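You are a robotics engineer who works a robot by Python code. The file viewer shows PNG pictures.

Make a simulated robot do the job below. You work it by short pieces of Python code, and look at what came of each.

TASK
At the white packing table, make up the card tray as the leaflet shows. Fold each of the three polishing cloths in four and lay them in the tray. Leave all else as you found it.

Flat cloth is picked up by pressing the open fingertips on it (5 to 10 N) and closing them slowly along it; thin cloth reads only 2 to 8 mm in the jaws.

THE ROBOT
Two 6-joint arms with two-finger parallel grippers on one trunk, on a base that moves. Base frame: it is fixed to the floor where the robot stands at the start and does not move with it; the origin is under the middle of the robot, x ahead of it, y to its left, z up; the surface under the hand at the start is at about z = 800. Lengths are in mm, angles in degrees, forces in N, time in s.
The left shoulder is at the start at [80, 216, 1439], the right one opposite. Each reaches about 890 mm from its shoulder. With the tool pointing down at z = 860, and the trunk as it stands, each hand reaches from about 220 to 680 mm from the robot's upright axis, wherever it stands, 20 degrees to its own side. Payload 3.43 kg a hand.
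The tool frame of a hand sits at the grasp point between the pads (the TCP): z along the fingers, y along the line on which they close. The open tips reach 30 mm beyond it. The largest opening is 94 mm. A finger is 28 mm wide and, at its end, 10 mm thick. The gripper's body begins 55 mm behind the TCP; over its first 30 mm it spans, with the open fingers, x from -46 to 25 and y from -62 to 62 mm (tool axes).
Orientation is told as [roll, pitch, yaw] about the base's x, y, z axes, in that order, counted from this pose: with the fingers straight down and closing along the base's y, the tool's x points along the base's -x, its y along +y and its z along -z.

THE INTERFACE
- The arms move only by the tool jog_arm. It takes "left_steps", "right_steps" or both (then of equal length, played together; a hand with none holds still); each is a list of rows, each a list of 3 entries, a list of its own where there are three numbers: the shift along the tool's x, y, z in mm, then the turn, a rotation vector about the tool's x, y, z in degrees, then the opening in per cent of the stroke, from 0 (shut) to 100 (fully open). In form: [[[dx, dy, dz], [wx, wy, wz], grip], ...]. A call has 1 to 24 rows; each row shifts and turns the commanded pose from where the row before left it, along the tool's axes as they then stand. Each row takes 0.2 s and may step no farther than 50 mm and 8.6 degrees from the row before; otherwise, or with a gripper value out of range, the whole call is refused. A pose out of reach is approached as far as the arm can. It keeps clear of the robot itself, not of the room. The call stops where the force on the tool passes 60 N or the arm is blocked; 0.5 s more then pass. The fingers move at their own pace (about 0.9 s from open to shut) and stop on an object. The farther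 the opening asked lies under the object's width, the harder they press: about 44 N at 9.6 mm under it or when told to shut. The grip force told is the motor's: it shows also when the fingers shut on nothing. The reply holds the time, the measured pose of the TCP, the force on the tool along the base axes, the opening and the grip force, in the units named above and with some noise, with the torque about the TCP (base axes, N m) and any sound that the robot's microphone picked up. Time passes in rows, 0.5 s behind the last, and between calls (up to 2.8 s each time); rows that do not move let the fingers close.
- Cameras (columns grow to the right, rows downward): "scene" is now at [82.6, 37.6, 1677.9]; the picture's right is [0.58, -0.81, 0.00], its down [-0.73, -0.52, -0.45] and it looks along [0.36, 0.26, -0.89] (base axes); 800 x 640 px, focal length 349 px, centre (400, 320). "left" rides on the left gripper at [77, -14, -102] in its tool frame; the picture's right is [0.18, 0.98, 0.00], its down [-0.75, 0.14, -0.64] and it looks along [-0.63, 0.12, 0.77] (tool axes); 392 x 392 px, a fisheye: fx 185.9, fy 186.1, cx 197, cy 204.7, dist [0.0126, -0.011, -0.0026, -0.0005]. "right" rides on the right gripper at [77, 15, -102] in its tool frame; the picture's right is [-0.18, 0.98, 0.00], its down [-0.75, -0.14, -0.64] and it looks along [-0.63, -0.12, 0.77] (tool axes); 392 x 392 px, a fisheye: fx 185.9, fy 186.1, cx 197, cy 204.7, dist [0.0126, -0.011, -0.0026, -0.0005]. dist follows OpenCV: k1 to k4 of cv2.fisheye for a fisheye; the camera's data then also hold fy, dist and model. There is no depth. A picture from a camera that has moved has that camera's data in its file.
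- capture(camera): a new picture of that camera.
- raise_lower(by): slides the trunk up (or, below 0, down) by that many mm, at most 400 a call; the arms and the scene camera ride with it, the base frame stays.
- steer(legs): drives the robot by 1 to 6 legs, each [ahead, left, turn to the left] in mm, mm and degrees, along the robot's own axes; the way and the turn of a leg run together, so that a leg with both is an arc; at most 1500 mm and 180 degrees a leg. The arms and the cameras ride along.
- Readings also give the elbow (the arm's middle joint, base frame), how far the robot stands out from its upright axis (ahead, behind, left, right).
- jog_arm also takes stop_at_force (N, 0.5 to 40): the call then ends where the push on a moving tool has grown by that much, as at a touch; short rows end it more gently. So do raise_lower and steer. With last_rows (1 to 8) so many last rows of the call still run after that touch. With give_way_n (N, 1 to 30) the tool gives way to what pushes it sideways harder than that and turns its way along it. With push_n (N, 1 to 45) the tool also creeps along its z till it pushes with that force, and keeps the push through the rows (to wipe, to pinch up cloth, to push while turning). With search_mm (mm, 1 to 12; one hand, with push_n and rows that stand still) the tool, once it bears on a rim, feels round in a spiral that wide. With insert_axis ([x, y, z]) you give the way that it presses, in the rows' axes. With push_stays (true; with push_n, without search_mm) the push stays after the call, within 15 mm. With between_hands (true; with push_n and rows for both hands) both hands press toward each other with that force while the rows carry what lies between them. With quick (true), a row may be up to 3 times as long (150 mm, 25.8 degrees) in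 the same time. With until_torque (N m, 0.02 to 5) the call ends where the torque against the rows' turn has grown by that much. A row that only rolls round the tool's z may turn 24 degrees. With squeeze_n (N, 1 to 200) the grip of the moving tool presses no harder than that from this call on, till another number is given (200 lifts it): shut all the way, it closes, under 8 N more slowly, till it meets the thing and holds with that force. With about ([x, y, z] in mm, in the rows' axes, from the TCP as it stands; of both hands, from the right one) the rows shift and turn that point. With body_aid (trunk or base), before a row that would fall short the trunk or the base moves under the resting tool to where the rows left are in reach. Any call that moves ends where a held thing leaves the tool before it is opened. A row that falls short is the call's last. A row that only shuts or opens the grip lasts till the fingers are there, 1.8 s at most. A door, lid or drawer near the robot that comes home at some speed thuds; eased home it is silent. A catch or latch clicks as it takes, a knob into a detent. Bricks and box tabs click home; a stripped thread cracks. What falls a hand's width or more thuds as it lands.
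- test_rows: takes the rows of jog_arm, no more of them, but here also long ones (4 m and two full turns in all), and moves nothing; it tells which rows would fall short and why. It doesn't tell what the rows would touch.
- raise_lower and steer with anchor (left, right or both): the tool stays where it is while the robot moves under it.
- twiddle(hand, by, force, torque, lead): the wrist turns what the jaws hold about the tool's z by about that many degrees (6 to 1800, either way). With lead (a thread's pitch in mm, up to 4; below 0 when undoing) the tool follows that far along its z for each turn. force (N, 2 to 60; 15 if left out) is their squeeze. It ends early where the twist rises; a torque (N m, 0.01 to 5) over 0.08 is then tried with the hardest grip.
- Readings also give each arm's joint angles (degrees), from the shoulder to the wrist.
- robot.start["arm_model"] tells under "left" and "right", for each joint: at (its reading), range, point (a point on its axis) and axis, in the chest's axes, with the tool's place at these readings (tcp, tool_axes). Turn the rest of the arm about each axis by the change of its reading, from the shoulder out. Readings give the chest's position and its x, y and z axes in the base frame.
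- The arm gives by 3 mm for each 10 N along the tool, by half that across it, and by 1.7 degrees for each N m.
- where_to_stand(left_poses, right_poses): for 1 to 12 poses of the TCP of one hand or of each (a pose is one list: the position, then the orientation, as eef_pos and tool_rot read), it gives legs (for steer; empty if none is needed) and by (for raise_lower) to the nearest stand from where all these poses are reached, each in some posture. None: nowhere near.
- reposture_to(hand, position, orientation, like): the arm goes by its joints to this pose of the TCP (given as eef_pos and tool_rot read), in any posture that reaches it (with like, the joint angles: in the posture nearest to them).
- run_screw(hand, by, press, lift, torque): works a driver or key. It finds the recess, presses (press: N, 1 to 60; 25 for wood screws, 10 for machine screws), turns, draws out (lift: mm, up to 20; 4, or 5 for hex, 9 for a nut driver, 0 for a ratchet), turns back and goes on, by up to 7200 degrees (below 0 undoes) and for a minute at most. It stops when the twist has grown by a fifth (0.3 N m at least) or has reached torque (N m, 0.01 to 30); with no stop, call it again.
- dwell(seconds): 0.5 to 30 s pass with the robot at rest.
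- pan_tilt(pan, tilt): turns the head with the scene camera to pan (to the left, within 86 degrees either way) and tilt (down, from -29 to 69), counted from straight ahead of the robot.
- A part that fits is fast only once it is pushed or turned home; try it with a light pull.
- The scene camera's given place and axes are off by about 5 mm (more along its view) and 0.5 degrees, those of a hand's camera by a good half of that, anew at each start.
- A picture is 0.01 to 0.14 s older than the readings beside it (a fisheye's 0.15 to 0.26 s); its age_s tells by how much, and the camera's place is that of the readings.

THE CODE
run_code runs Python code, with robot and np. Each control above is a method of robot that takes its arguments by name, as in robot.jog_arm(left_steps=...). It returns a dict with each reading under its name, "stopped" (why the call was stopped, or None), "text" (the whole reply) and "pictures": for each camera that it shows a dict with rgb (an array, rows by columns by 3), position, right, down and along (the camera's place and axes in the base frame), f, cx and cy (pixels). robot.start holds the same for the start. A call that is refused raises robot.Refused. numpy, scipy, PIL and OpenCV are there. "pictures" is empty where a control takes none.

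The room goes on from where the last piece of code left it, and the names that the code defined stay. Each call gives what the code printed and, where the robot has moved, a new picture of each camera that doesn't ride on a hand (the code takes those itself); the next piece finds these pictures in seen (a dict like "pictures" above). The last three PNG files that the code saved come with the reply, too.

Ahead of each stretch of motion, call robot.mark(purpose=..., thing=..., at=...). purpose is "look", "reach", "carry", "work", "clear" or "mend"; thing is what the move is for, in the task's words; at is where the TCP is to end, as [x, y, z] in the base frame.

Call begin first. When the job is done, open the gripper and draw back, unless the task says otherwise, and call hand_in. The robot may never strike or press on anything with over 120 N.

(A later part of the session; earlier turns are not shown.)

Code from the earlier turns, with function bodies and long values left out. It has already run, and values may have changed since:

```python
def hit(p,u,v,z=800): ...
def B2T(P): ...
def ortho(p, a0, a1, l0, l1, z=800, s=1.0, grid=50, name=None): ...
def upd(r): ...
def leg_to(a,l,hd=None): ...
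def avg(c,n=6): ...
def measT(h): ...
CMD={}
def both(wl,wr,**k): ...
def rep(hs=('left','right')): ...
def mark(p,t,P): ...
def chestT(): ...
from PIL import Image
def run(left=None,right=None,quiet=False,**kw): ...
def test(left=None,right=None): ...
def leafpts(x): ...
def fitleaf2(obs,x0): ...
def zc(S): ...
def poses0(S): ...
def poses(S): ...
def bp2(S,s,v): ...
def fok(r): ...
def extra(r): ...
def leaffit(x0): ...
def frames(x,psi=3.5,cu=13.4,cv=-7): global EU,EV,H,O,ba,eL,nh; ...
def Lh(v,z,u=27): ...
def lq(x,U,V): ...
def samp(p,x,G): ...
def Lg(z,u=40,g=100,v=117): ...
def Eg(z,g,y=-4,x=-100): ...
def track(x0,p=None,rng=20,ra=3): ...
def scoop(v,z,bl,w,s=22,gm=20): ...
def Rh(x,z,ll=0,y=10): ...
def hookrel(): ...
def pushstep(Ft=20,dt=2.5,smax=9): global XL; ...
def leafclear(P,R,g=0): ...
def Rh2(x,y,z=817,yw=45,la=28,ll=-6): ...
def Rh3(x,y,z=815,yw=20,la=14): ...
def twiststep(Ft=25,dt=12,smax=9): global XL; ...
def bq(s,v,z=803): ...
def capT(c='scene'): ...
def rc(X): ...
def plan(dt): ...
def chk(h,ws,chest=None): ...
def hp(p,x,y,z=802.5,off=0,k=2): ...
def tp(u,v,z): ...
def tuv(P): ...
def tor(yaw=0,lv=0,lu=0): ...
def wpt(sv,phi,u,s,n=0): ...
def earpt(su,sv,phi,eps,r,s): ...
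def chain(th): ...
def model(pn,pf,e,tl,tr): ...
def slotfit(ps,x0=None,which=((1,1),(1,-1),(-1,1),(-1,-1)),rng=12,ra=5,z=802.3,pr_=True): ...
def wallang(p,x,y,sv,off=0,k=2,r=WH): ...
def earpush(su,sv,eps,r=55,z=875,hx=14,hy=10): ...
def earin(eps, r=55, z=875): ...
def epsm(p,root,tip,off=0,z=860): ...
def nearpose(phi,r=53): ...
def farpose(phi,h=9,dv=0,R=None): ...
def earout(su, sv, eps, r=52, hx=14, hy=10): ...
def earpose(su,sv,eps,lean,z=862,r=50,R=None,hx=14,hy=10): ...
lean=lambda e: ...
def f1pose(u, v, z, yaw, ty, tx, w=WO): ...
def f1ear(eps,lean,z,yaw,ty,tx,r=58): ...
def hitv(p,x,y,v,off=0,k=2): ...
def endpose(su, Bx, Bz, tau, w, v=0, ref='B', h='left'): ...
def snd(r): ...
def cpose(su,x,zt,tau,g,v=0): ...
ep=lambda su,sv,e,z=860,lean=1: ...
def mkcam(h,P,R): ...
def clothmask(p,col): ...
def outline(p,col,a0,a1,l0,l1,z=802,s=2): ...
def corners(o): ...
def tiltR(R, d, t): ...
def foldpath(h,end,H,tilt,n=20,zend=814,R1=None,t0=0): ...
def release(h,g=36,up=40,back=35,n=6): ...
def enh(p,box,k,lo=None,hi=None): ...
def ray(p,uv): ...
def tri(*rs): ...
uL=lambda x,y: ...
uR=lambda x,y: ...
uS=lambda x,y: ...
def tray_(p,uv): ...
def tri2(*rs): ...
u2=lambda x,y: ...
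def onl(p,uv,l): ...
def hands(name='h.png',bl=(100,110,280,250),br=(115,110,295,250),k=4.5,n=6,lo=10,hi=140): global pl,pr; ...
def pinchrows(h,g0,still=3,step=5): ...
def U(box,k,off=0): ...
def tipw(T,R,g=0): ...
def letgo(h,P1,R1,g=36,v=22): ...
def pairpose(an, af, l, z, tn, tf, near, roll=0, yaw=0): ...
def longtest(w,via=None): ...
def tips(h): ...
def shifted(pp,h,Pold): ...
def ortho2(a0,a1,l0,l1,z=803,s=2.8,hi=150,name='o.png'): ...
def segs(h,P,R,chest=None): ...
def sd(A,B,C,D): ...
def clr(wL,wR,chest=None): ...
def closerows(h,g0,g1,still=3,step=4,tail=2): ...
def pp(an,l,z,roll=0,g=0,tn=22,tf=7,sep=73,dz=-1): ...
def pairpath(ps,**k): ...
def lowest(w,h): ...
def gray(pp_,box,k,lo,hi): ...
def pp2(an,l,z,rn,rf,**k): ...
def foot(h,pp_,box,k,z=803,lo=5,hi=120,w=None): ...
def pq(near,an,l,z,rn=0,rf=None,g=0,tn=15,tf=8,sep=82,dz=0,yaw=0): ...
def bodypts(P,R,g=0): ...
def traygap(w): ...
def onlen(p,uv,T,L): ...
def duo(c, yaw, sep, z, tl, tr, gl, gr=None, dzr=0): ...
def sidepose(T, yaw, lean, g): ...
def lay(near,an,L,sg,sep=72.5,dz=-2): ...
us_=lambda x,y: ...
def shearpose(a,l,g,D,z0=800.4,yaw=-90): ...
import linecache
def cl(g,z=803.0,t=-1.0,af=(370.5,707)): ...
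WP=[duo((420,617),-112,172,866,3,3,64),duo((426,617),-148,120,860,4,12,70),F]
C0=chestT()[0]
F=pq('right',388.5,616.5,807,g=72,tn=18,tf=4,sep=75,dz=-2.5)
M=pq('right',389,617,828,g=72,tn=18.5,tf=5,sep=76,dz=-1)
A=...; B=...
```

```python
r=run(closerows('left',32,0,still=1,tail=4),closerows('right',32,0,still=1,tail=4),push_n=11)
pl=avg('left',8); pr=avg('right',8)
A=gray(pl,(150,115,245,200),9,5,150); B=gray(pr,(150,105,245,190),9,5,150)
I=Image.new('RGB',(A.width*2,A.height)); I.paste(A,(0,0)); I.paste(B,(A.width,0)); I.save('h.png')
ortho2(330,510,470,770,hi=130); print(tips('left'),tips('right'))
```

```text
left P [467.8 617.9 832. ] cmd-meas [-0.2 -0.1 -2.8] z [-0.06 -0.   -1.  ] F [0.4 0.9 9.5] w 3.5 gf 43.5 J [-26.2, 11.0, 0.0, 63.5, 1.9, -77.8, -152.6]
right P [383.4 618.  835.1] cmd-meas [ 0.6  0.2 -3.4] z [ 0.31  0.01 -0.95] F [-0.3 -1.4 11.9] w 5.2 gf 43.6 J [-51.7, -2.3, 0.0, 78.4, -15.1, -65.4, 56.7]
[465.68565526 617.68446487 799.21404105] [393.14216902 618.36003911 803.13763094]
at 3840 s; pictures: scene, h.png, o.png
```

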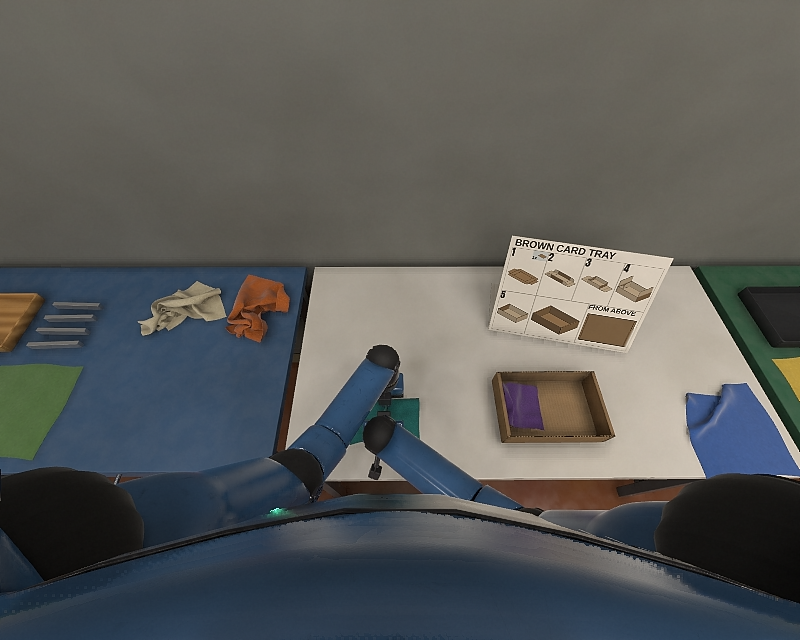

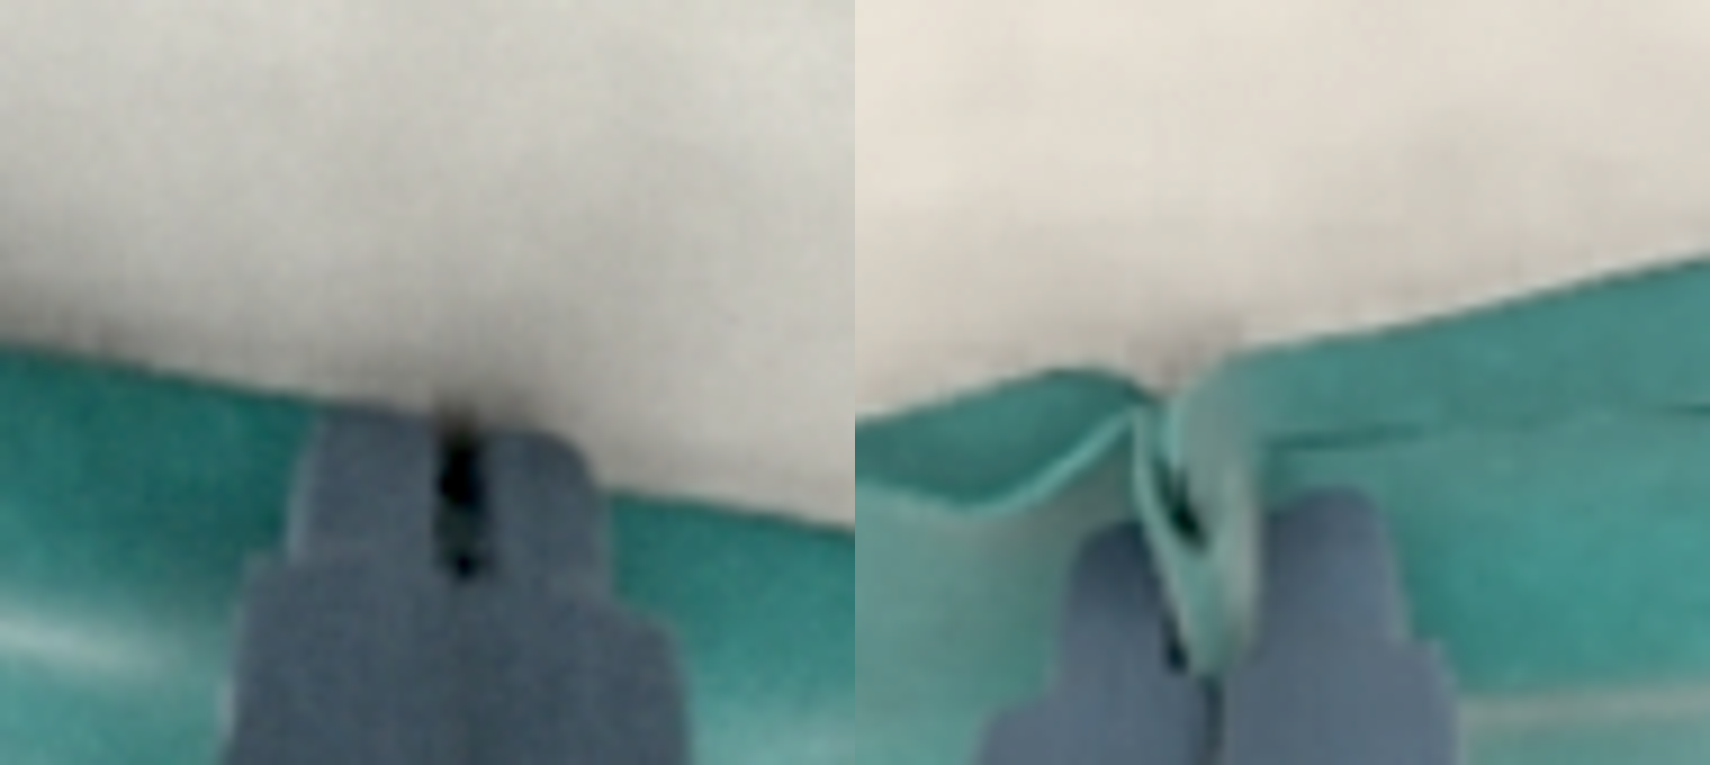

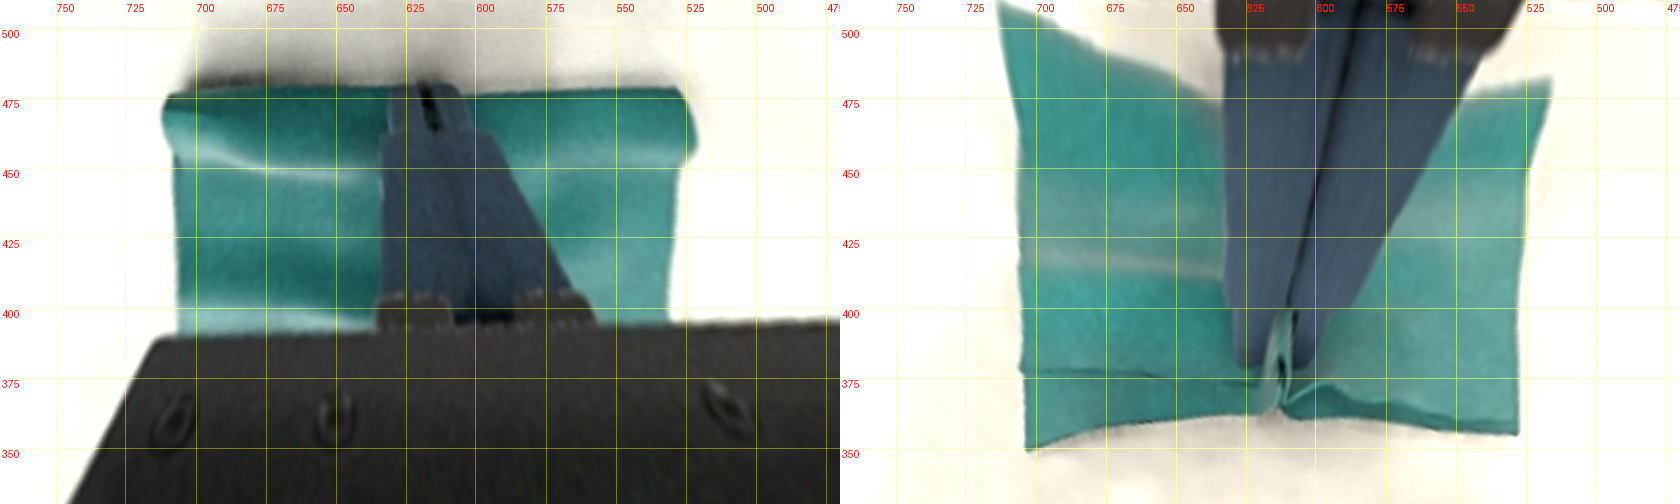

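```python
K=[pq('right',392.5,617.5,813,tn=18.5,tf=4,sep=72.5,dz=-3),pq('right',395,613,865,tn=22,tf=6,sep=72.5,dz=-2.5),pq('right',404,596,930,tn=23.5,tf=7,sep=72.5,dz=-2),pq('right',412,576,984,tn=23.5,tf=7,sep=72.5,dz=-2)]
print([clr(*k)[[0,1,2,3,8]] for k in K])
A,B=pairpath(K,v=18)
if test(A,B):
    mark('work','teal polishing cloth',K[-1][1][0]); r=run(A,B)
    hands('h.png',bl=(90,60,310,240),br=(90,60,310,240),k=3.8,lo=5,hi=170)
```

```text
[array([ 93., 162.,  93., -80.,   0.]), array([ 93., 183.,  93., -91.,   0.]), array([  91.,  191.,   91., -103.,    0.]), array([  96.,  191.,   91., -111.,    0.])]
left P [ 488.5  577.1 1010.3] cmd-meas [-0.4 -1.1  1.5] z [-0.13 -0.   -0.99] F [-0.7  1.3  0.1] w 3.5 gf 44.7 J [-29.1, 15.4, 0.0, 89.9, 4.0, -111.4, -149.6]
right P [ 399.5  573.9 1008.8] cmd-meas [0.6 2.1 2.7] z [ 0.4  -0.   -0.92] F [ 1.4 -2.  -1.9] w 5.2 gf 44.3 J [-47.1, -10.3, 0.0, 116.8, -17.0, -90.2, 44.4]
at 3844 s; pictures: scene, h.png
```

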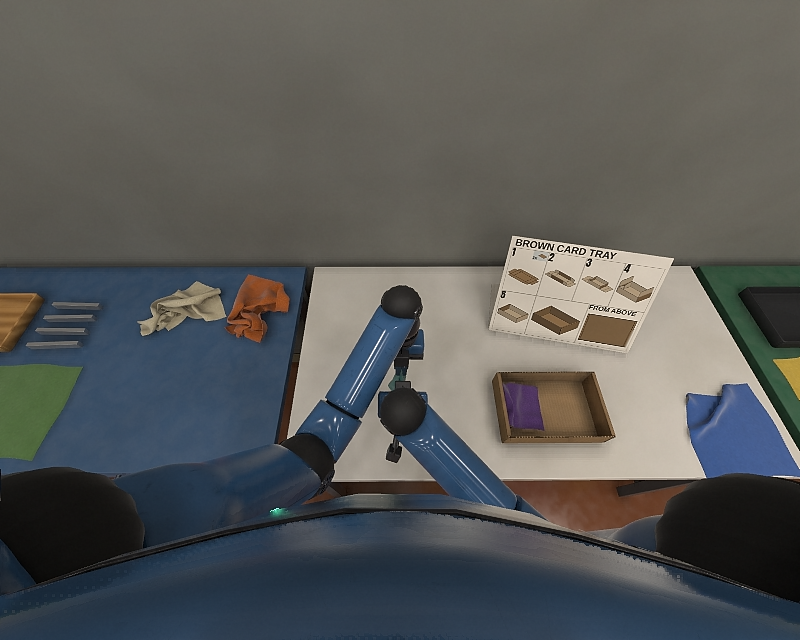

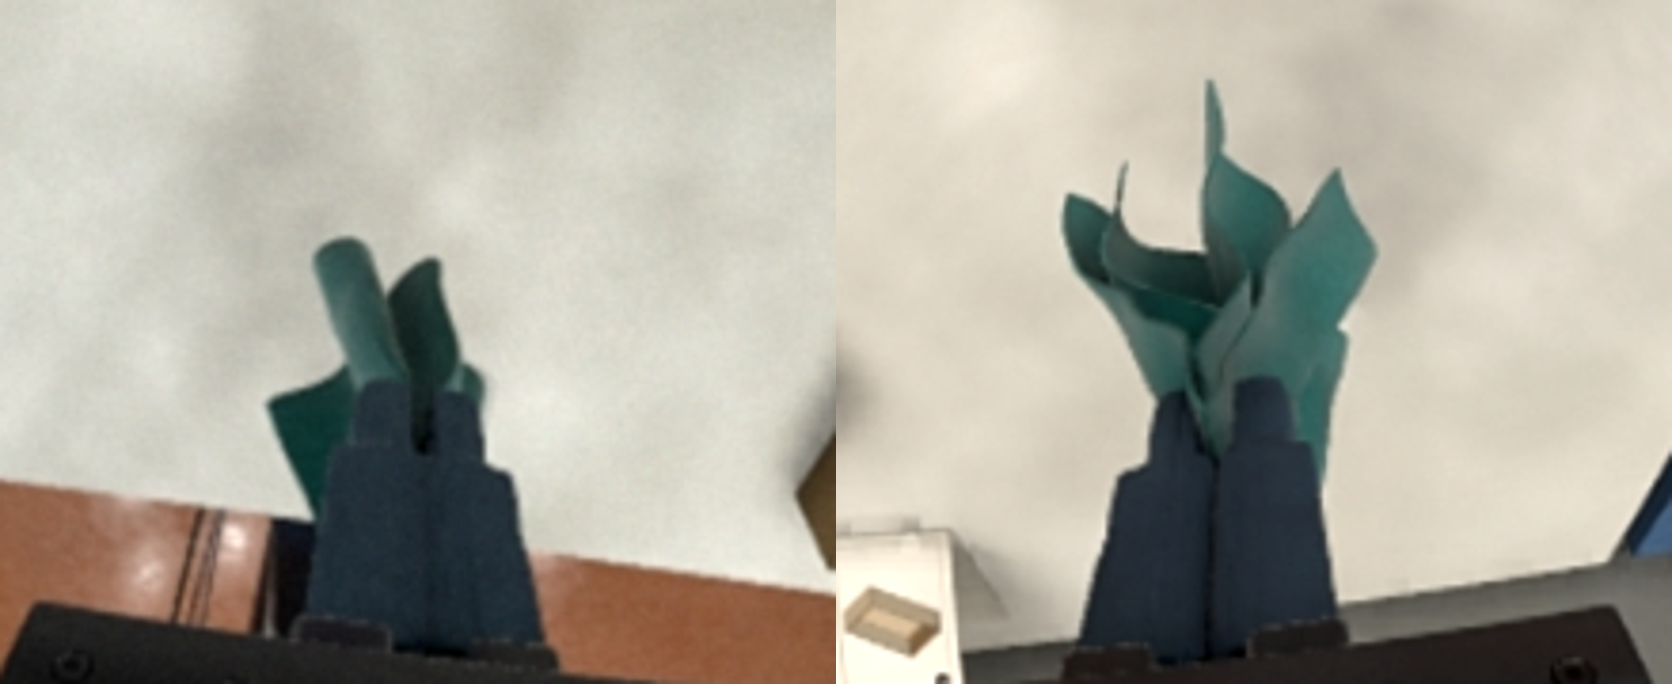

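```python
ul=U((90,60,310,240),3.8); ur=U((90,60,310,240),3.8,836)
TF=tips('left')+[13,0,0]; TN=tips('right')+[-25,0,-5]
print(tips('left'),tips('right'))
print('tubes',onlen(pl,ul(343,238),TF,90),onlen(pl,ul(437,260),TF,90))
print('corners',onlen(pr,ur(1070,195),TN,86),onlen(pr,ur(1125,163),TN,88),onlen(pr,ur(1210,80),TN,92),onlen(pr,ur(1338,170),TN,88))
mark('carry','teal polishing cloth',CMD['right'][0]+[0,-416,0])
r=upd(robot.steer(legs=[leg_to(44,162)])); print(r['stopped'],extra(r))
for h in('left','right'): CMD[h]=measT(h)
rep(); print(chestT()[0],tips('left'),tips('right'))
hands('h.png',bl=(40,10,360,240),br=(40,10,360,240),k=2.7,lo=5,hi=170)
ortho2(320,570,20,340,z=864,s=2.6,hi=170)
```

```text
[484.5 576.  982. ] [412. 576. 984.]
tubes [493. 601. 896.] [490. 571. 892.]
corners [390. 535. 903.] [390. 551. 895.] [373. 579. 888.] [402. 608. 899.]
None []
left P [ 490.2  161.1 1010.2] cmd-meas [0. 0. 0.] z [-0.13 -0.   -0.99] F [-1.   2.1  0.8] w 3.5 gf 44.5 J [-29.1, 15.6, 0.0, 89.6, 3.9, -111.5, -149.6]
right P [ 400.9  158.3 1009.4] cmd-meas [0. 0. 0.] z [ 0.4  -0.   -0.92] F [ 0.6 -2.2 -0.7] w 5.2 gf 43.9 J [-47.1, -10.2, 0.0, 116.8, -17.0, -90.2, 44.4]
[  43.90434515  164.6648368  1505.3       ] [486.31858558 160.9520658  980.45004638] [412.86834041 158.16008527 981.88857489]
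at 3847 s; pictures: scene, h.png, o.png
```

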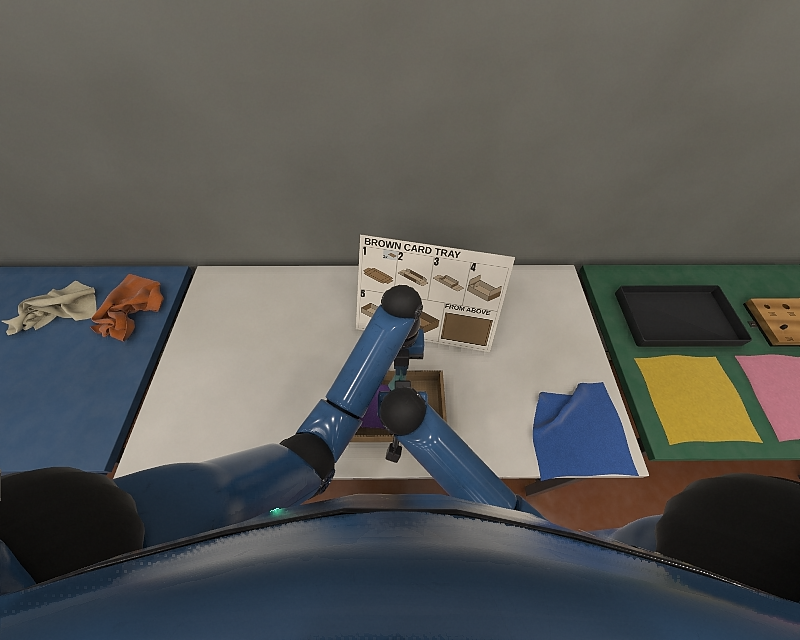

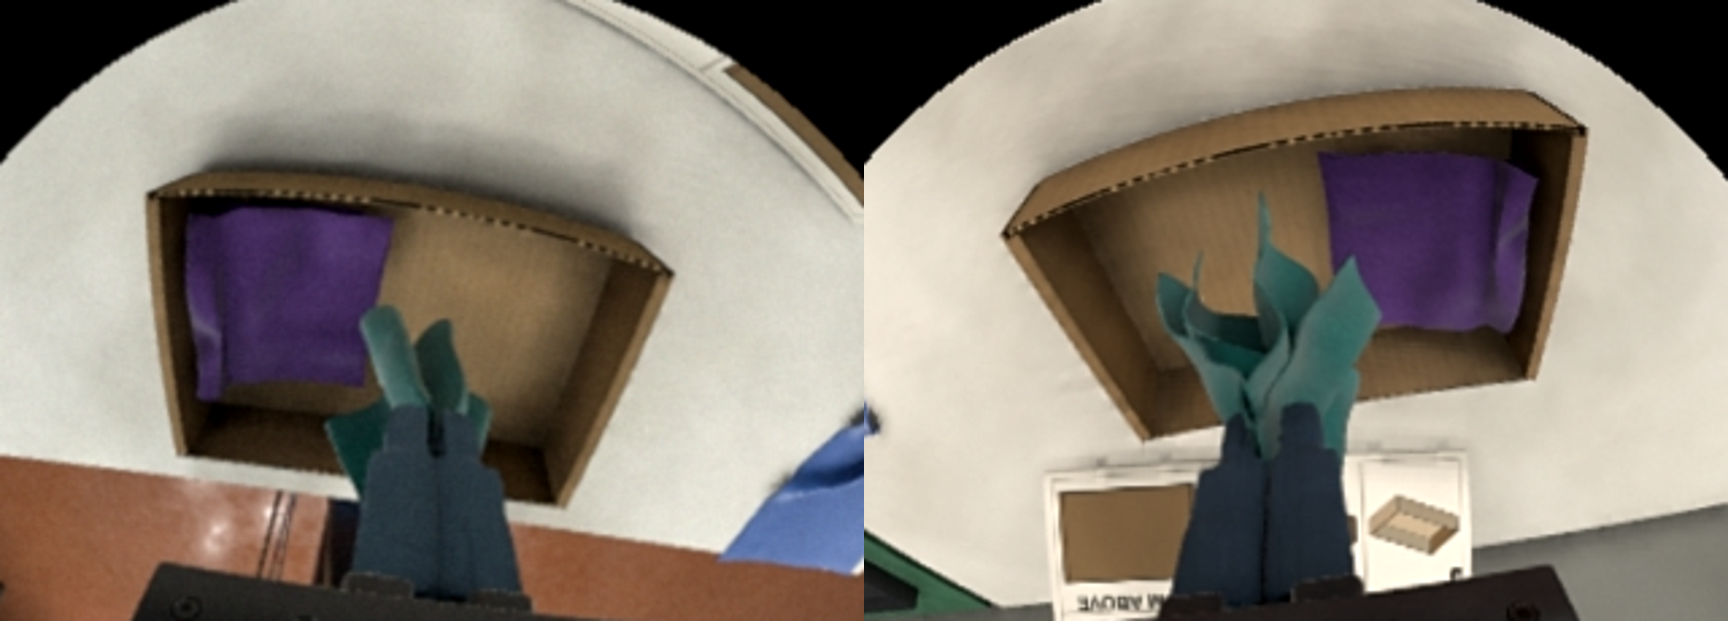

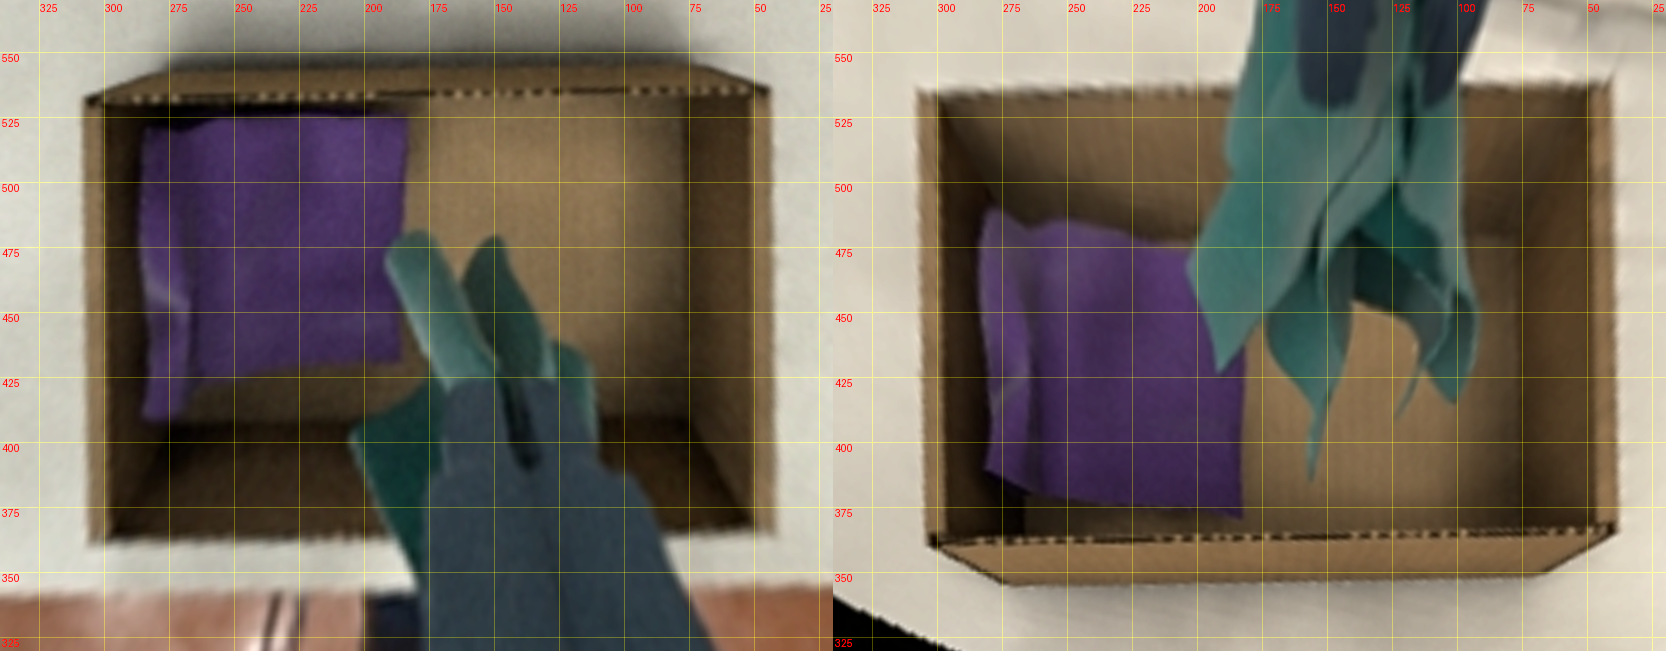

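```python
TRAY=[364,532,49,299]
L1=[(196,972,14,15,23,7),(222,950,30,33,22,7),(232,926,44,48,21,6)]
WP=lay('right',422,L1,1)
for w in WP: print(clr(*w),traygap(w[0]),traygap(w[1]))
A,B=pairpath(WP,v=20,w=6)
if test(A,B):
    mark('carry','teal polishing cloth',WP[-1][1][0]); r=run(A,B)
    hands('h.png',bl=(110,70,310,240),br=(90,60,290,230),k=4.2,lo=5,hi=150)
```

```text
[  94.  190.   87. -114.  -78. -151.   46.  115.    0.] 104.5 110.0
[  99.  186.   92. -114.  -60. -147.   42.  110.    0.] 80.7 88.7
[ 116.  180.  111. -108.  -46. -138.   26.  101.    0.] 56.7 68.3
left P [497.5 206.3 945.4] cmd-meas [ 0.1  3.5 -1.4] z [-0.11  0.73 -0.68] F [0.7 1.2 1.6] w 3.1 gf 44.0 J [-39.1, 30.5, 0.0, 42.7, -31.8, -108.7, -138.9]
right P [411.3 210.7 946.1] cmd-meas [-0.   1.8  0. ] z [ 0.36  0.65 -0.67] F [-0.  -3.1 -2.2] w 4.9 gf 44.0 J [-31.6, -15.7, 0.0, 101.1, 30.3, -45.7, 26.8]
at 3850 s; pictures: scene, h.png
```

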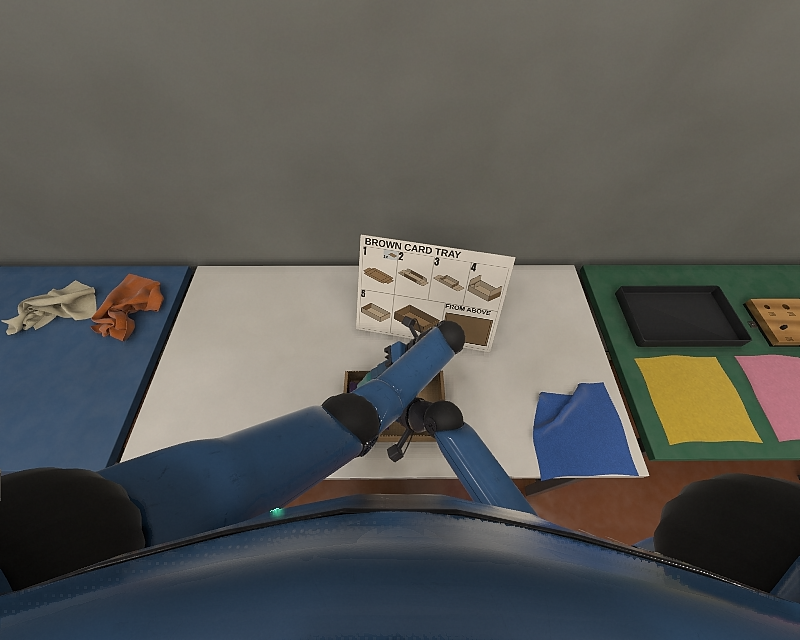

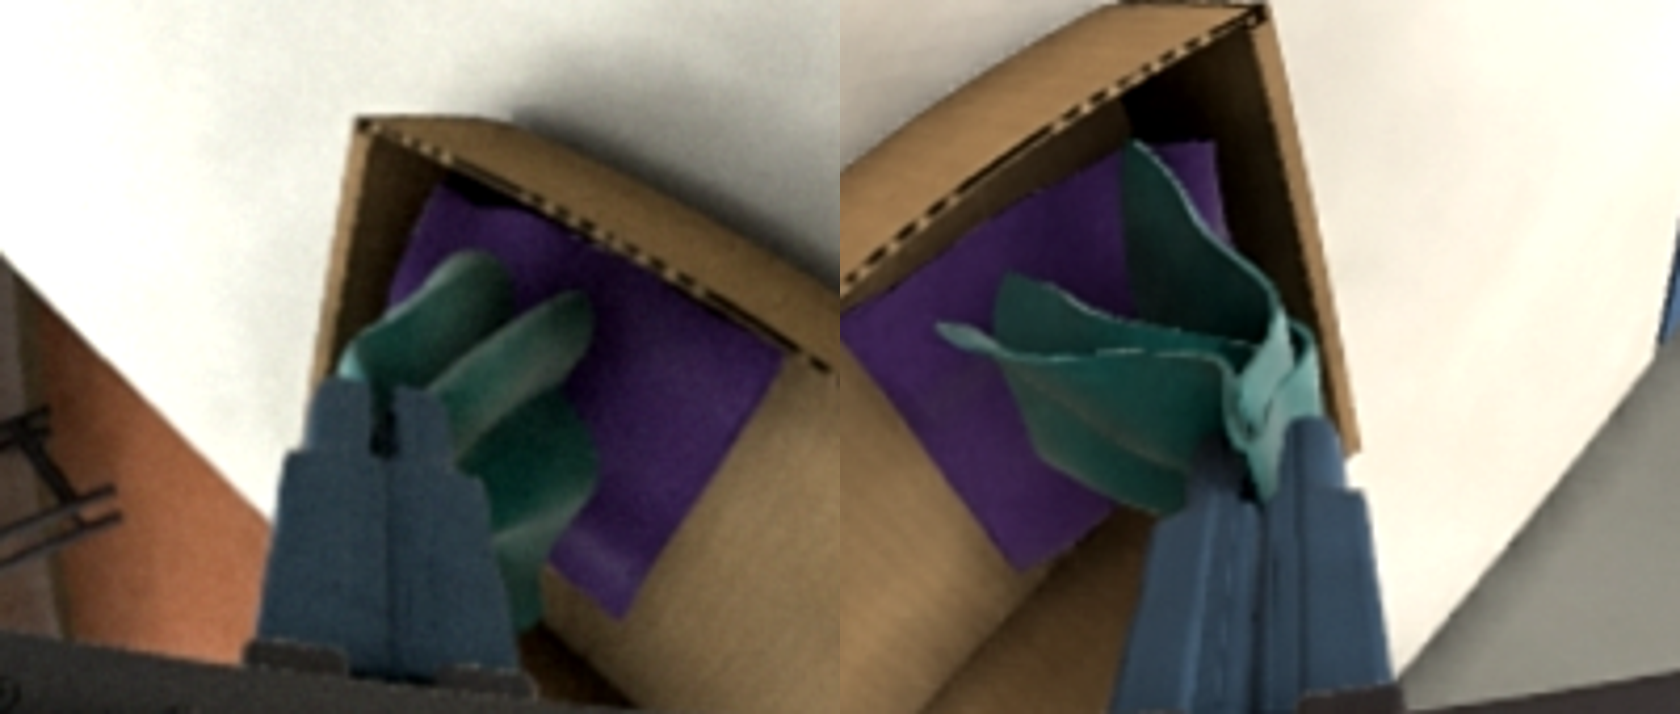

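```python
ul=U((110,70,310,240),4.2); ur=U((90,60,290,230),4.2,840)
TF=tips('left')+[13,0,0]; TN=tips('right')+[-25,0,-5]
print(tips('left'),tips('right'))
print('tubes',onlen(pl,ul(480,255),TF,90),onlen(pl,ul(585,295),TF,90),onlen(pl,ul(598,465),TF+[-35,0,0],88))
print('corners',onlen(pr,ur(938,325),TN,85),onlen(pr,ur(1008,275),TN,87),onlen(pr,ur(1130,143),TN,92),onlen(pr,ur(1045,460),TN+[45,0,0],88))
print('tri',tri2(tray_(pl,ul(598,465)),tray_(pr,ur(1045,460))))
print('purple near corners',B2T(hit(pr,*ur(1213,143),820)),B2T(hit(pr,*ur(1022,570),815)),B2T(hit(pl,*ul(785,352),815)),B2T(hit(pl,*ul(625,615),806)))
```

```text
[494.5 232.  924. ] [422. 232. 926.]
tubes [503. 273. 844.] [505. 242. 835.] [464. 217. 838.]
corners [397. 208. 839.] [401. 231. 834.] [387. 273. 839.] [456. 213. 836.]
tri (array([460.5, 216.1, 832.5]), [2.5, 2.5])
purple near corners [413.04602828 312.96471487 820.        ] [506.10806567 188.5880217  815.        ] [515.8280976  189.67727227 815.        ] [398.6363469  193.54253854 806.        ]
at 3850 s; pictures: none, as the robot has not moved
```

```python
L2=[(228,912,44,46,21,6,3),(214,899,42,44,21,6,4),(190,889,38,40,20,6,4),(160,882,30,32,19,5,3)]
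WP=[pq('right',422,l,z,rn,rf,tn=tn,tf=tf,sep=72.5,dz=dz) for l,z,rn,rf,tn,tf,dz in L2]
print([(clr(*w)[[0,8]],traygap(w[0]),traygap(w[1])) for w in WP])
A,B=pairpath(WP,v=14,w=5); print(len(A))
if test(A,B):
    mark('carry','teal polishing cloth',WP[-1][1][0]); r=run(A,B)
    hands('h.png',bl=(110,70,310,240),br=(90,60,290,230),k=4.2,lo=5,hi=130)
```

```text
[(array([124.,   0.]), 48.9, 55.7), (array([131.,   0.]), 38.9, 46.0), (array([133.,   0.]), 31.9, 43.4), (array([123.,   0.]), 27.7, 44.6)]
8
left P [497.3 139.6 912.8] cmd-meas [-0.2  4.6 -2.5] z [-0.09  0.52 -0.85] F [-0.6  1.7  0.5] w 3.1 gf 44.1 J [-41.3, 33.9, 0.0, 37.3, -19.3, -96.4, -135.2]
right P [412.7 144.  906. ] cmd-meas [-0.5  1.8  0.6] z [ 0.33  0.48 -0.82] F [ 1.8 -2.7 -1.3] w 4.9 gf 44.0 J [-24.3, -16.5, 0.0, 99.9, 21.7, -54.2, 21.3]
at 3853 s; pictures: scene, h.png
```

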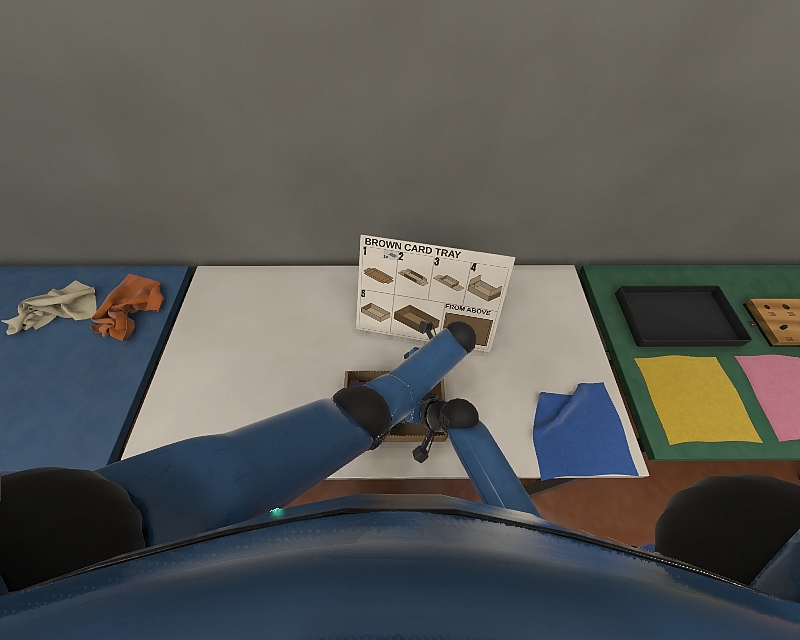

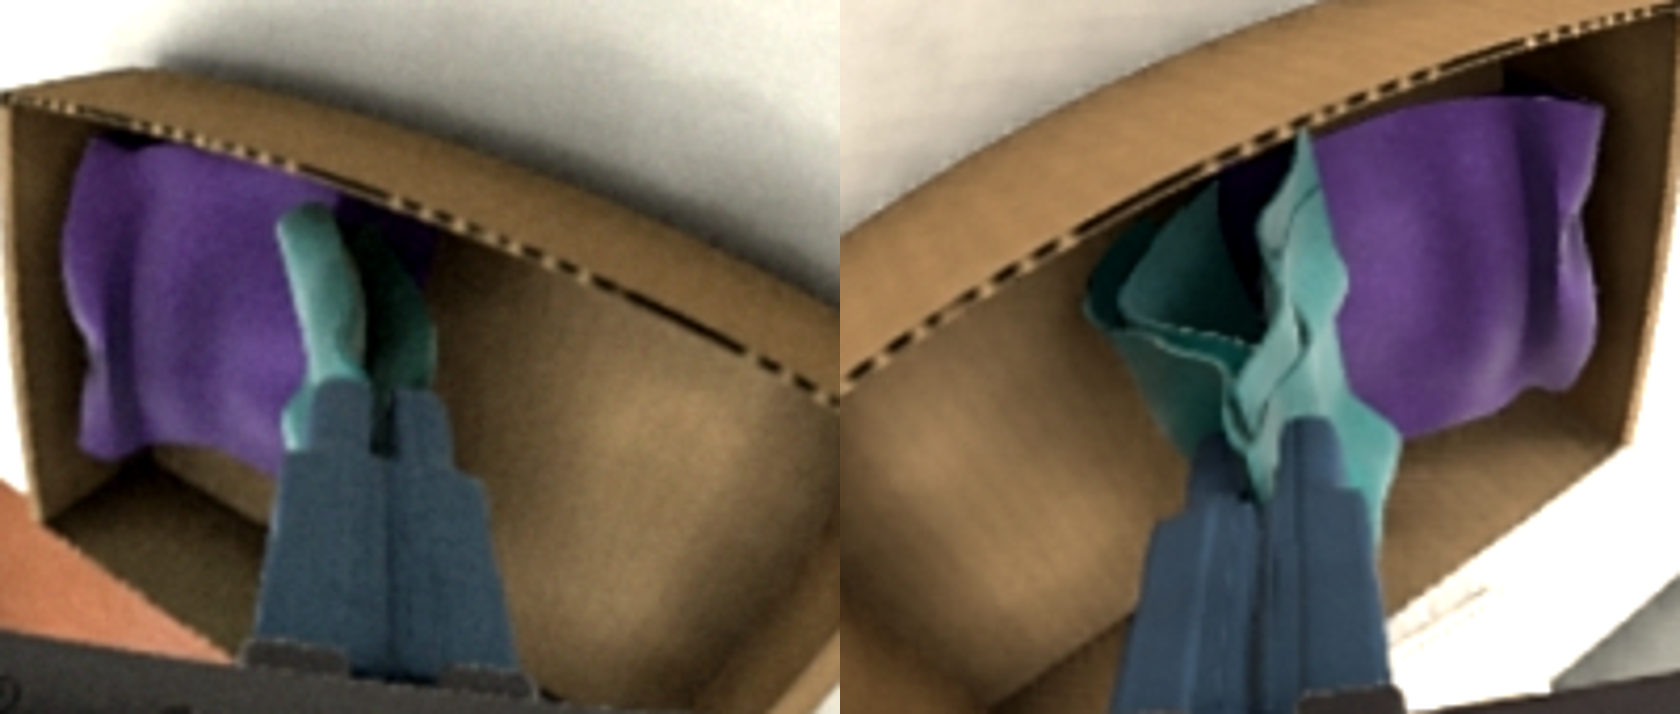

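```python
L2=[(136,859,20,21,18,5,0),(116,836,12,12,17,4,-2),(104,819,7,7,17,4,-2),(100,812.5,5,5,17,4,-2)]
WP=[pq('right',422,l,z,rn,rf,tn=tn,tf=tf,sep=72.5,dz=dz) for l,z,rn,rf,tn,tf,dz in L2]
print([(clr(*w)[[0,8]],traygap(w[0]),traygap(w[1])) for w in WP])
A,B=pairpath(WP,v=14,w=5); print(len(A))
if test(A,B):
    mark('carry','teal polishing cloth',WP[-1][1][0]); r=run(A,B)
    hands('h.png',bl=(50,60,330,240),br=(70,60,350,240),k=3.1,lo=5,hi=130)
    ortho2(340,560,40,320,z=808,s=2.9,hi=130)
```

```text
[(array([119.,   0.]), 22.6, 37.6), (array([116.,   0.]), 21.3, 31.5), (array([119.,   0.]), 20.0, 21.2), (array([120.,   0.]), 19.8, 17.6)]
8
left P [495.6  92.1 846. ] cmd-meas [ 1.   5.3 -5.7] z [-0.07  0.07 -0.99] F [-1.1  3.4  5. ] w 3.5 gf 43.8 J [-37.8, 30.5, 0.0, 35.6, -0.8, -72.0, -141.9]
right P [412.6  97.1 843.7] cmd-meas [ 0.7  0.4 -2.6] z [ 0.3   0.09 -0.95] F [ 0.8 -2.1  5.2] w 4.9 gf 44.2 J [-29.9, -11.8, 0.0, 89.2, -4.7, -60.0, 32.4]
at 3855 s; pictures: scene, h.png, o.png
```

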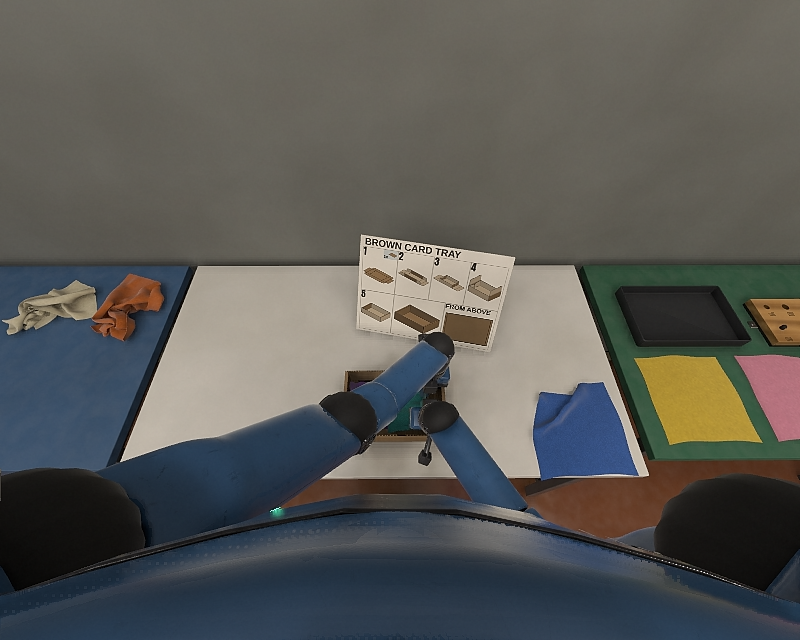

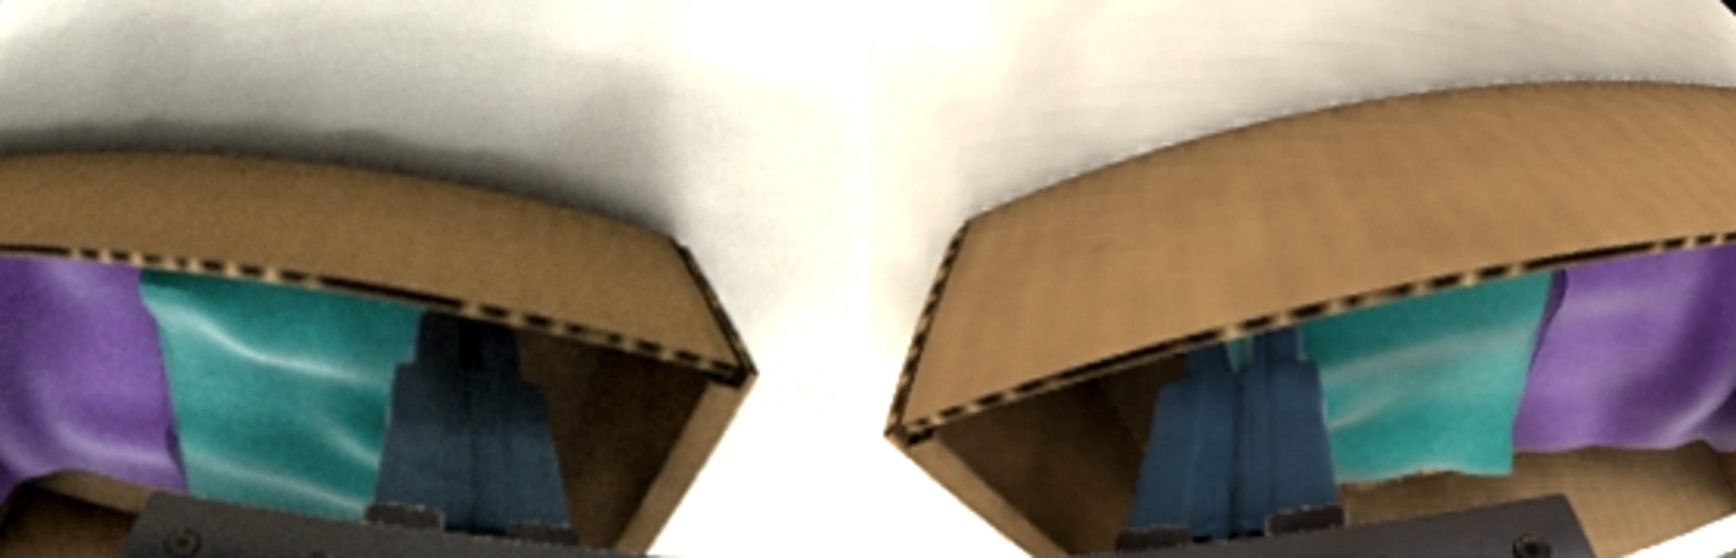

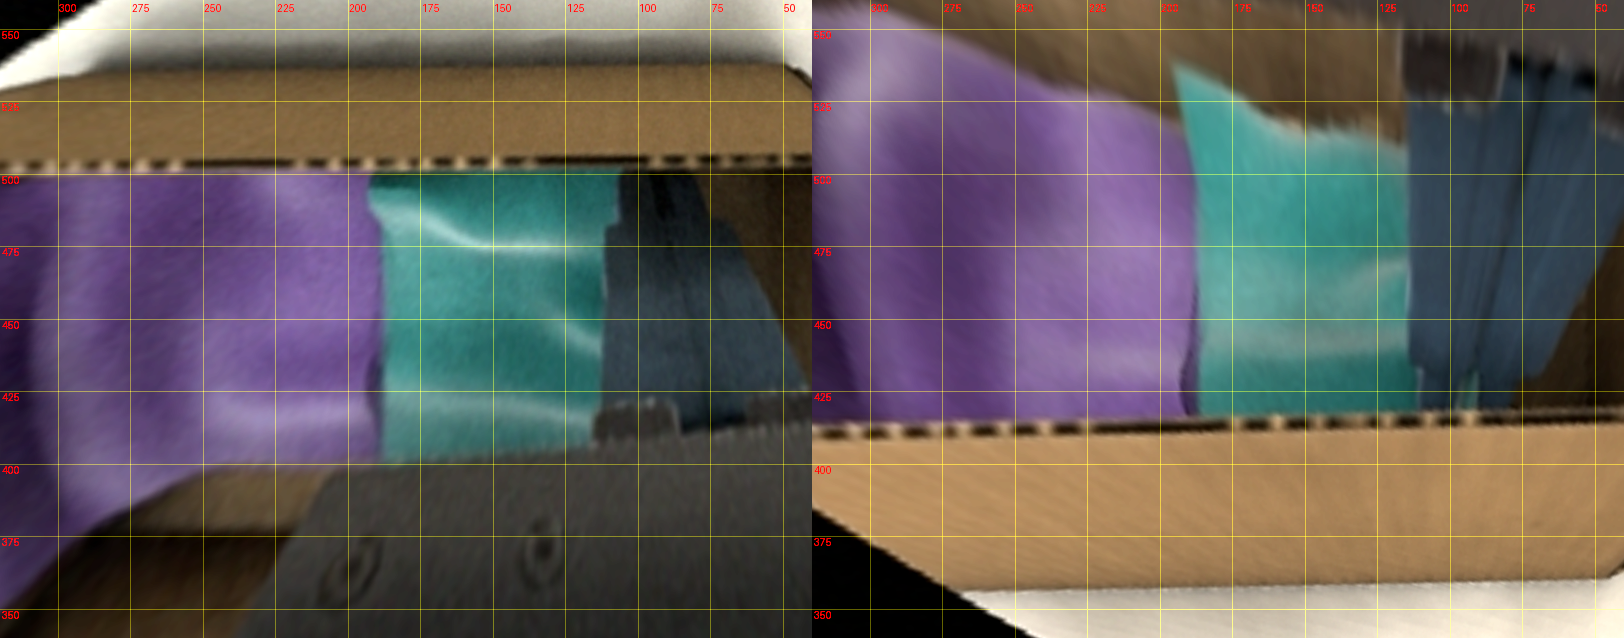

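```python
REL=[(100,813.5,4,8),(100,816,4,14),(99,821,3,18),(96,829,2,18),(92,839,1,18),(88,851,0,18),(86,867,0,20),(86,888,0,24),(86,905,0,26)]
WP=[pq('right',422-0.12*(z-812),l,z,ro,g=g,tn=17+(z-812)*0.045,tf=4+(z-812)*0.02,sep=72.5+(z-812)*0.12,dz=-2) for l,z,ro,g in REL]
WP=WP[:2]+WP[1:]
print([(traygap(w[0]),traygap(w[1]),clr(*w)[0]) for w in WP])
A=[w[0] for w in WP]; B=[w[1] for w in WP]
if test(A,B):
    mark('clear','teal polishing cloth',B[-1][0]); r=run(A,B)
    hands('h.png',bl=(50,50,310,240),br=(90,50,350,240),k=3.3,lo=5,hi=130)
    ortho2(340,560,40,320,z=812,s=2.9,hi=130)
    ps=avg('scene',10); I=ortho(ps,240,580,-480,-150,z=803,s=3.2,grid=50); Image.fromarray((np.clip(np.array(I)/200,0,1)*255).astype(np.uint8)).save('s.png')
```

```text
[(19.8, 19.3, np.float64(119.0)), (19.8, 21.1, np.float64(119.0)), (19.8, 21.1, np.float64(119.0)), (20.4, 20.5, np.float64(118.0)), (20.4, 20.3, np.float64(117.0)), (19.0, 18.8, np.float64(117.0)), (17.8, 17.2, np.float64(117.0)), (17.6, 17.6, np.float64(118.0)), (26.0, 24.7, np.float64(119.0)), (40.4, 38.9, np.float64(120.0))]
left P [497.1  82.  936.5] cmd-meas [ 0.4  4.  -3.7] z [-0.1  -0.02 -0.99] F [0.7 1.6 0.4] w 25.5 gf 0.0 J [-36.5, 22.7, 0.0, 65.9, 4.4, -92.7, -143.5]
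right P [399.4  83.8 932.7] cmd-meas [0.6 2.2 0.3] z [ 0.36  0.01 -0.93] F [-0.  -2.7 -1. ] w 22.8 gf 0.1 J [-34.1, -17.8, 0.0, 110.0, -11.9, -74.4, 35.4]
at 3858 s; pictures: scene, h.png, o.png, s.png
```

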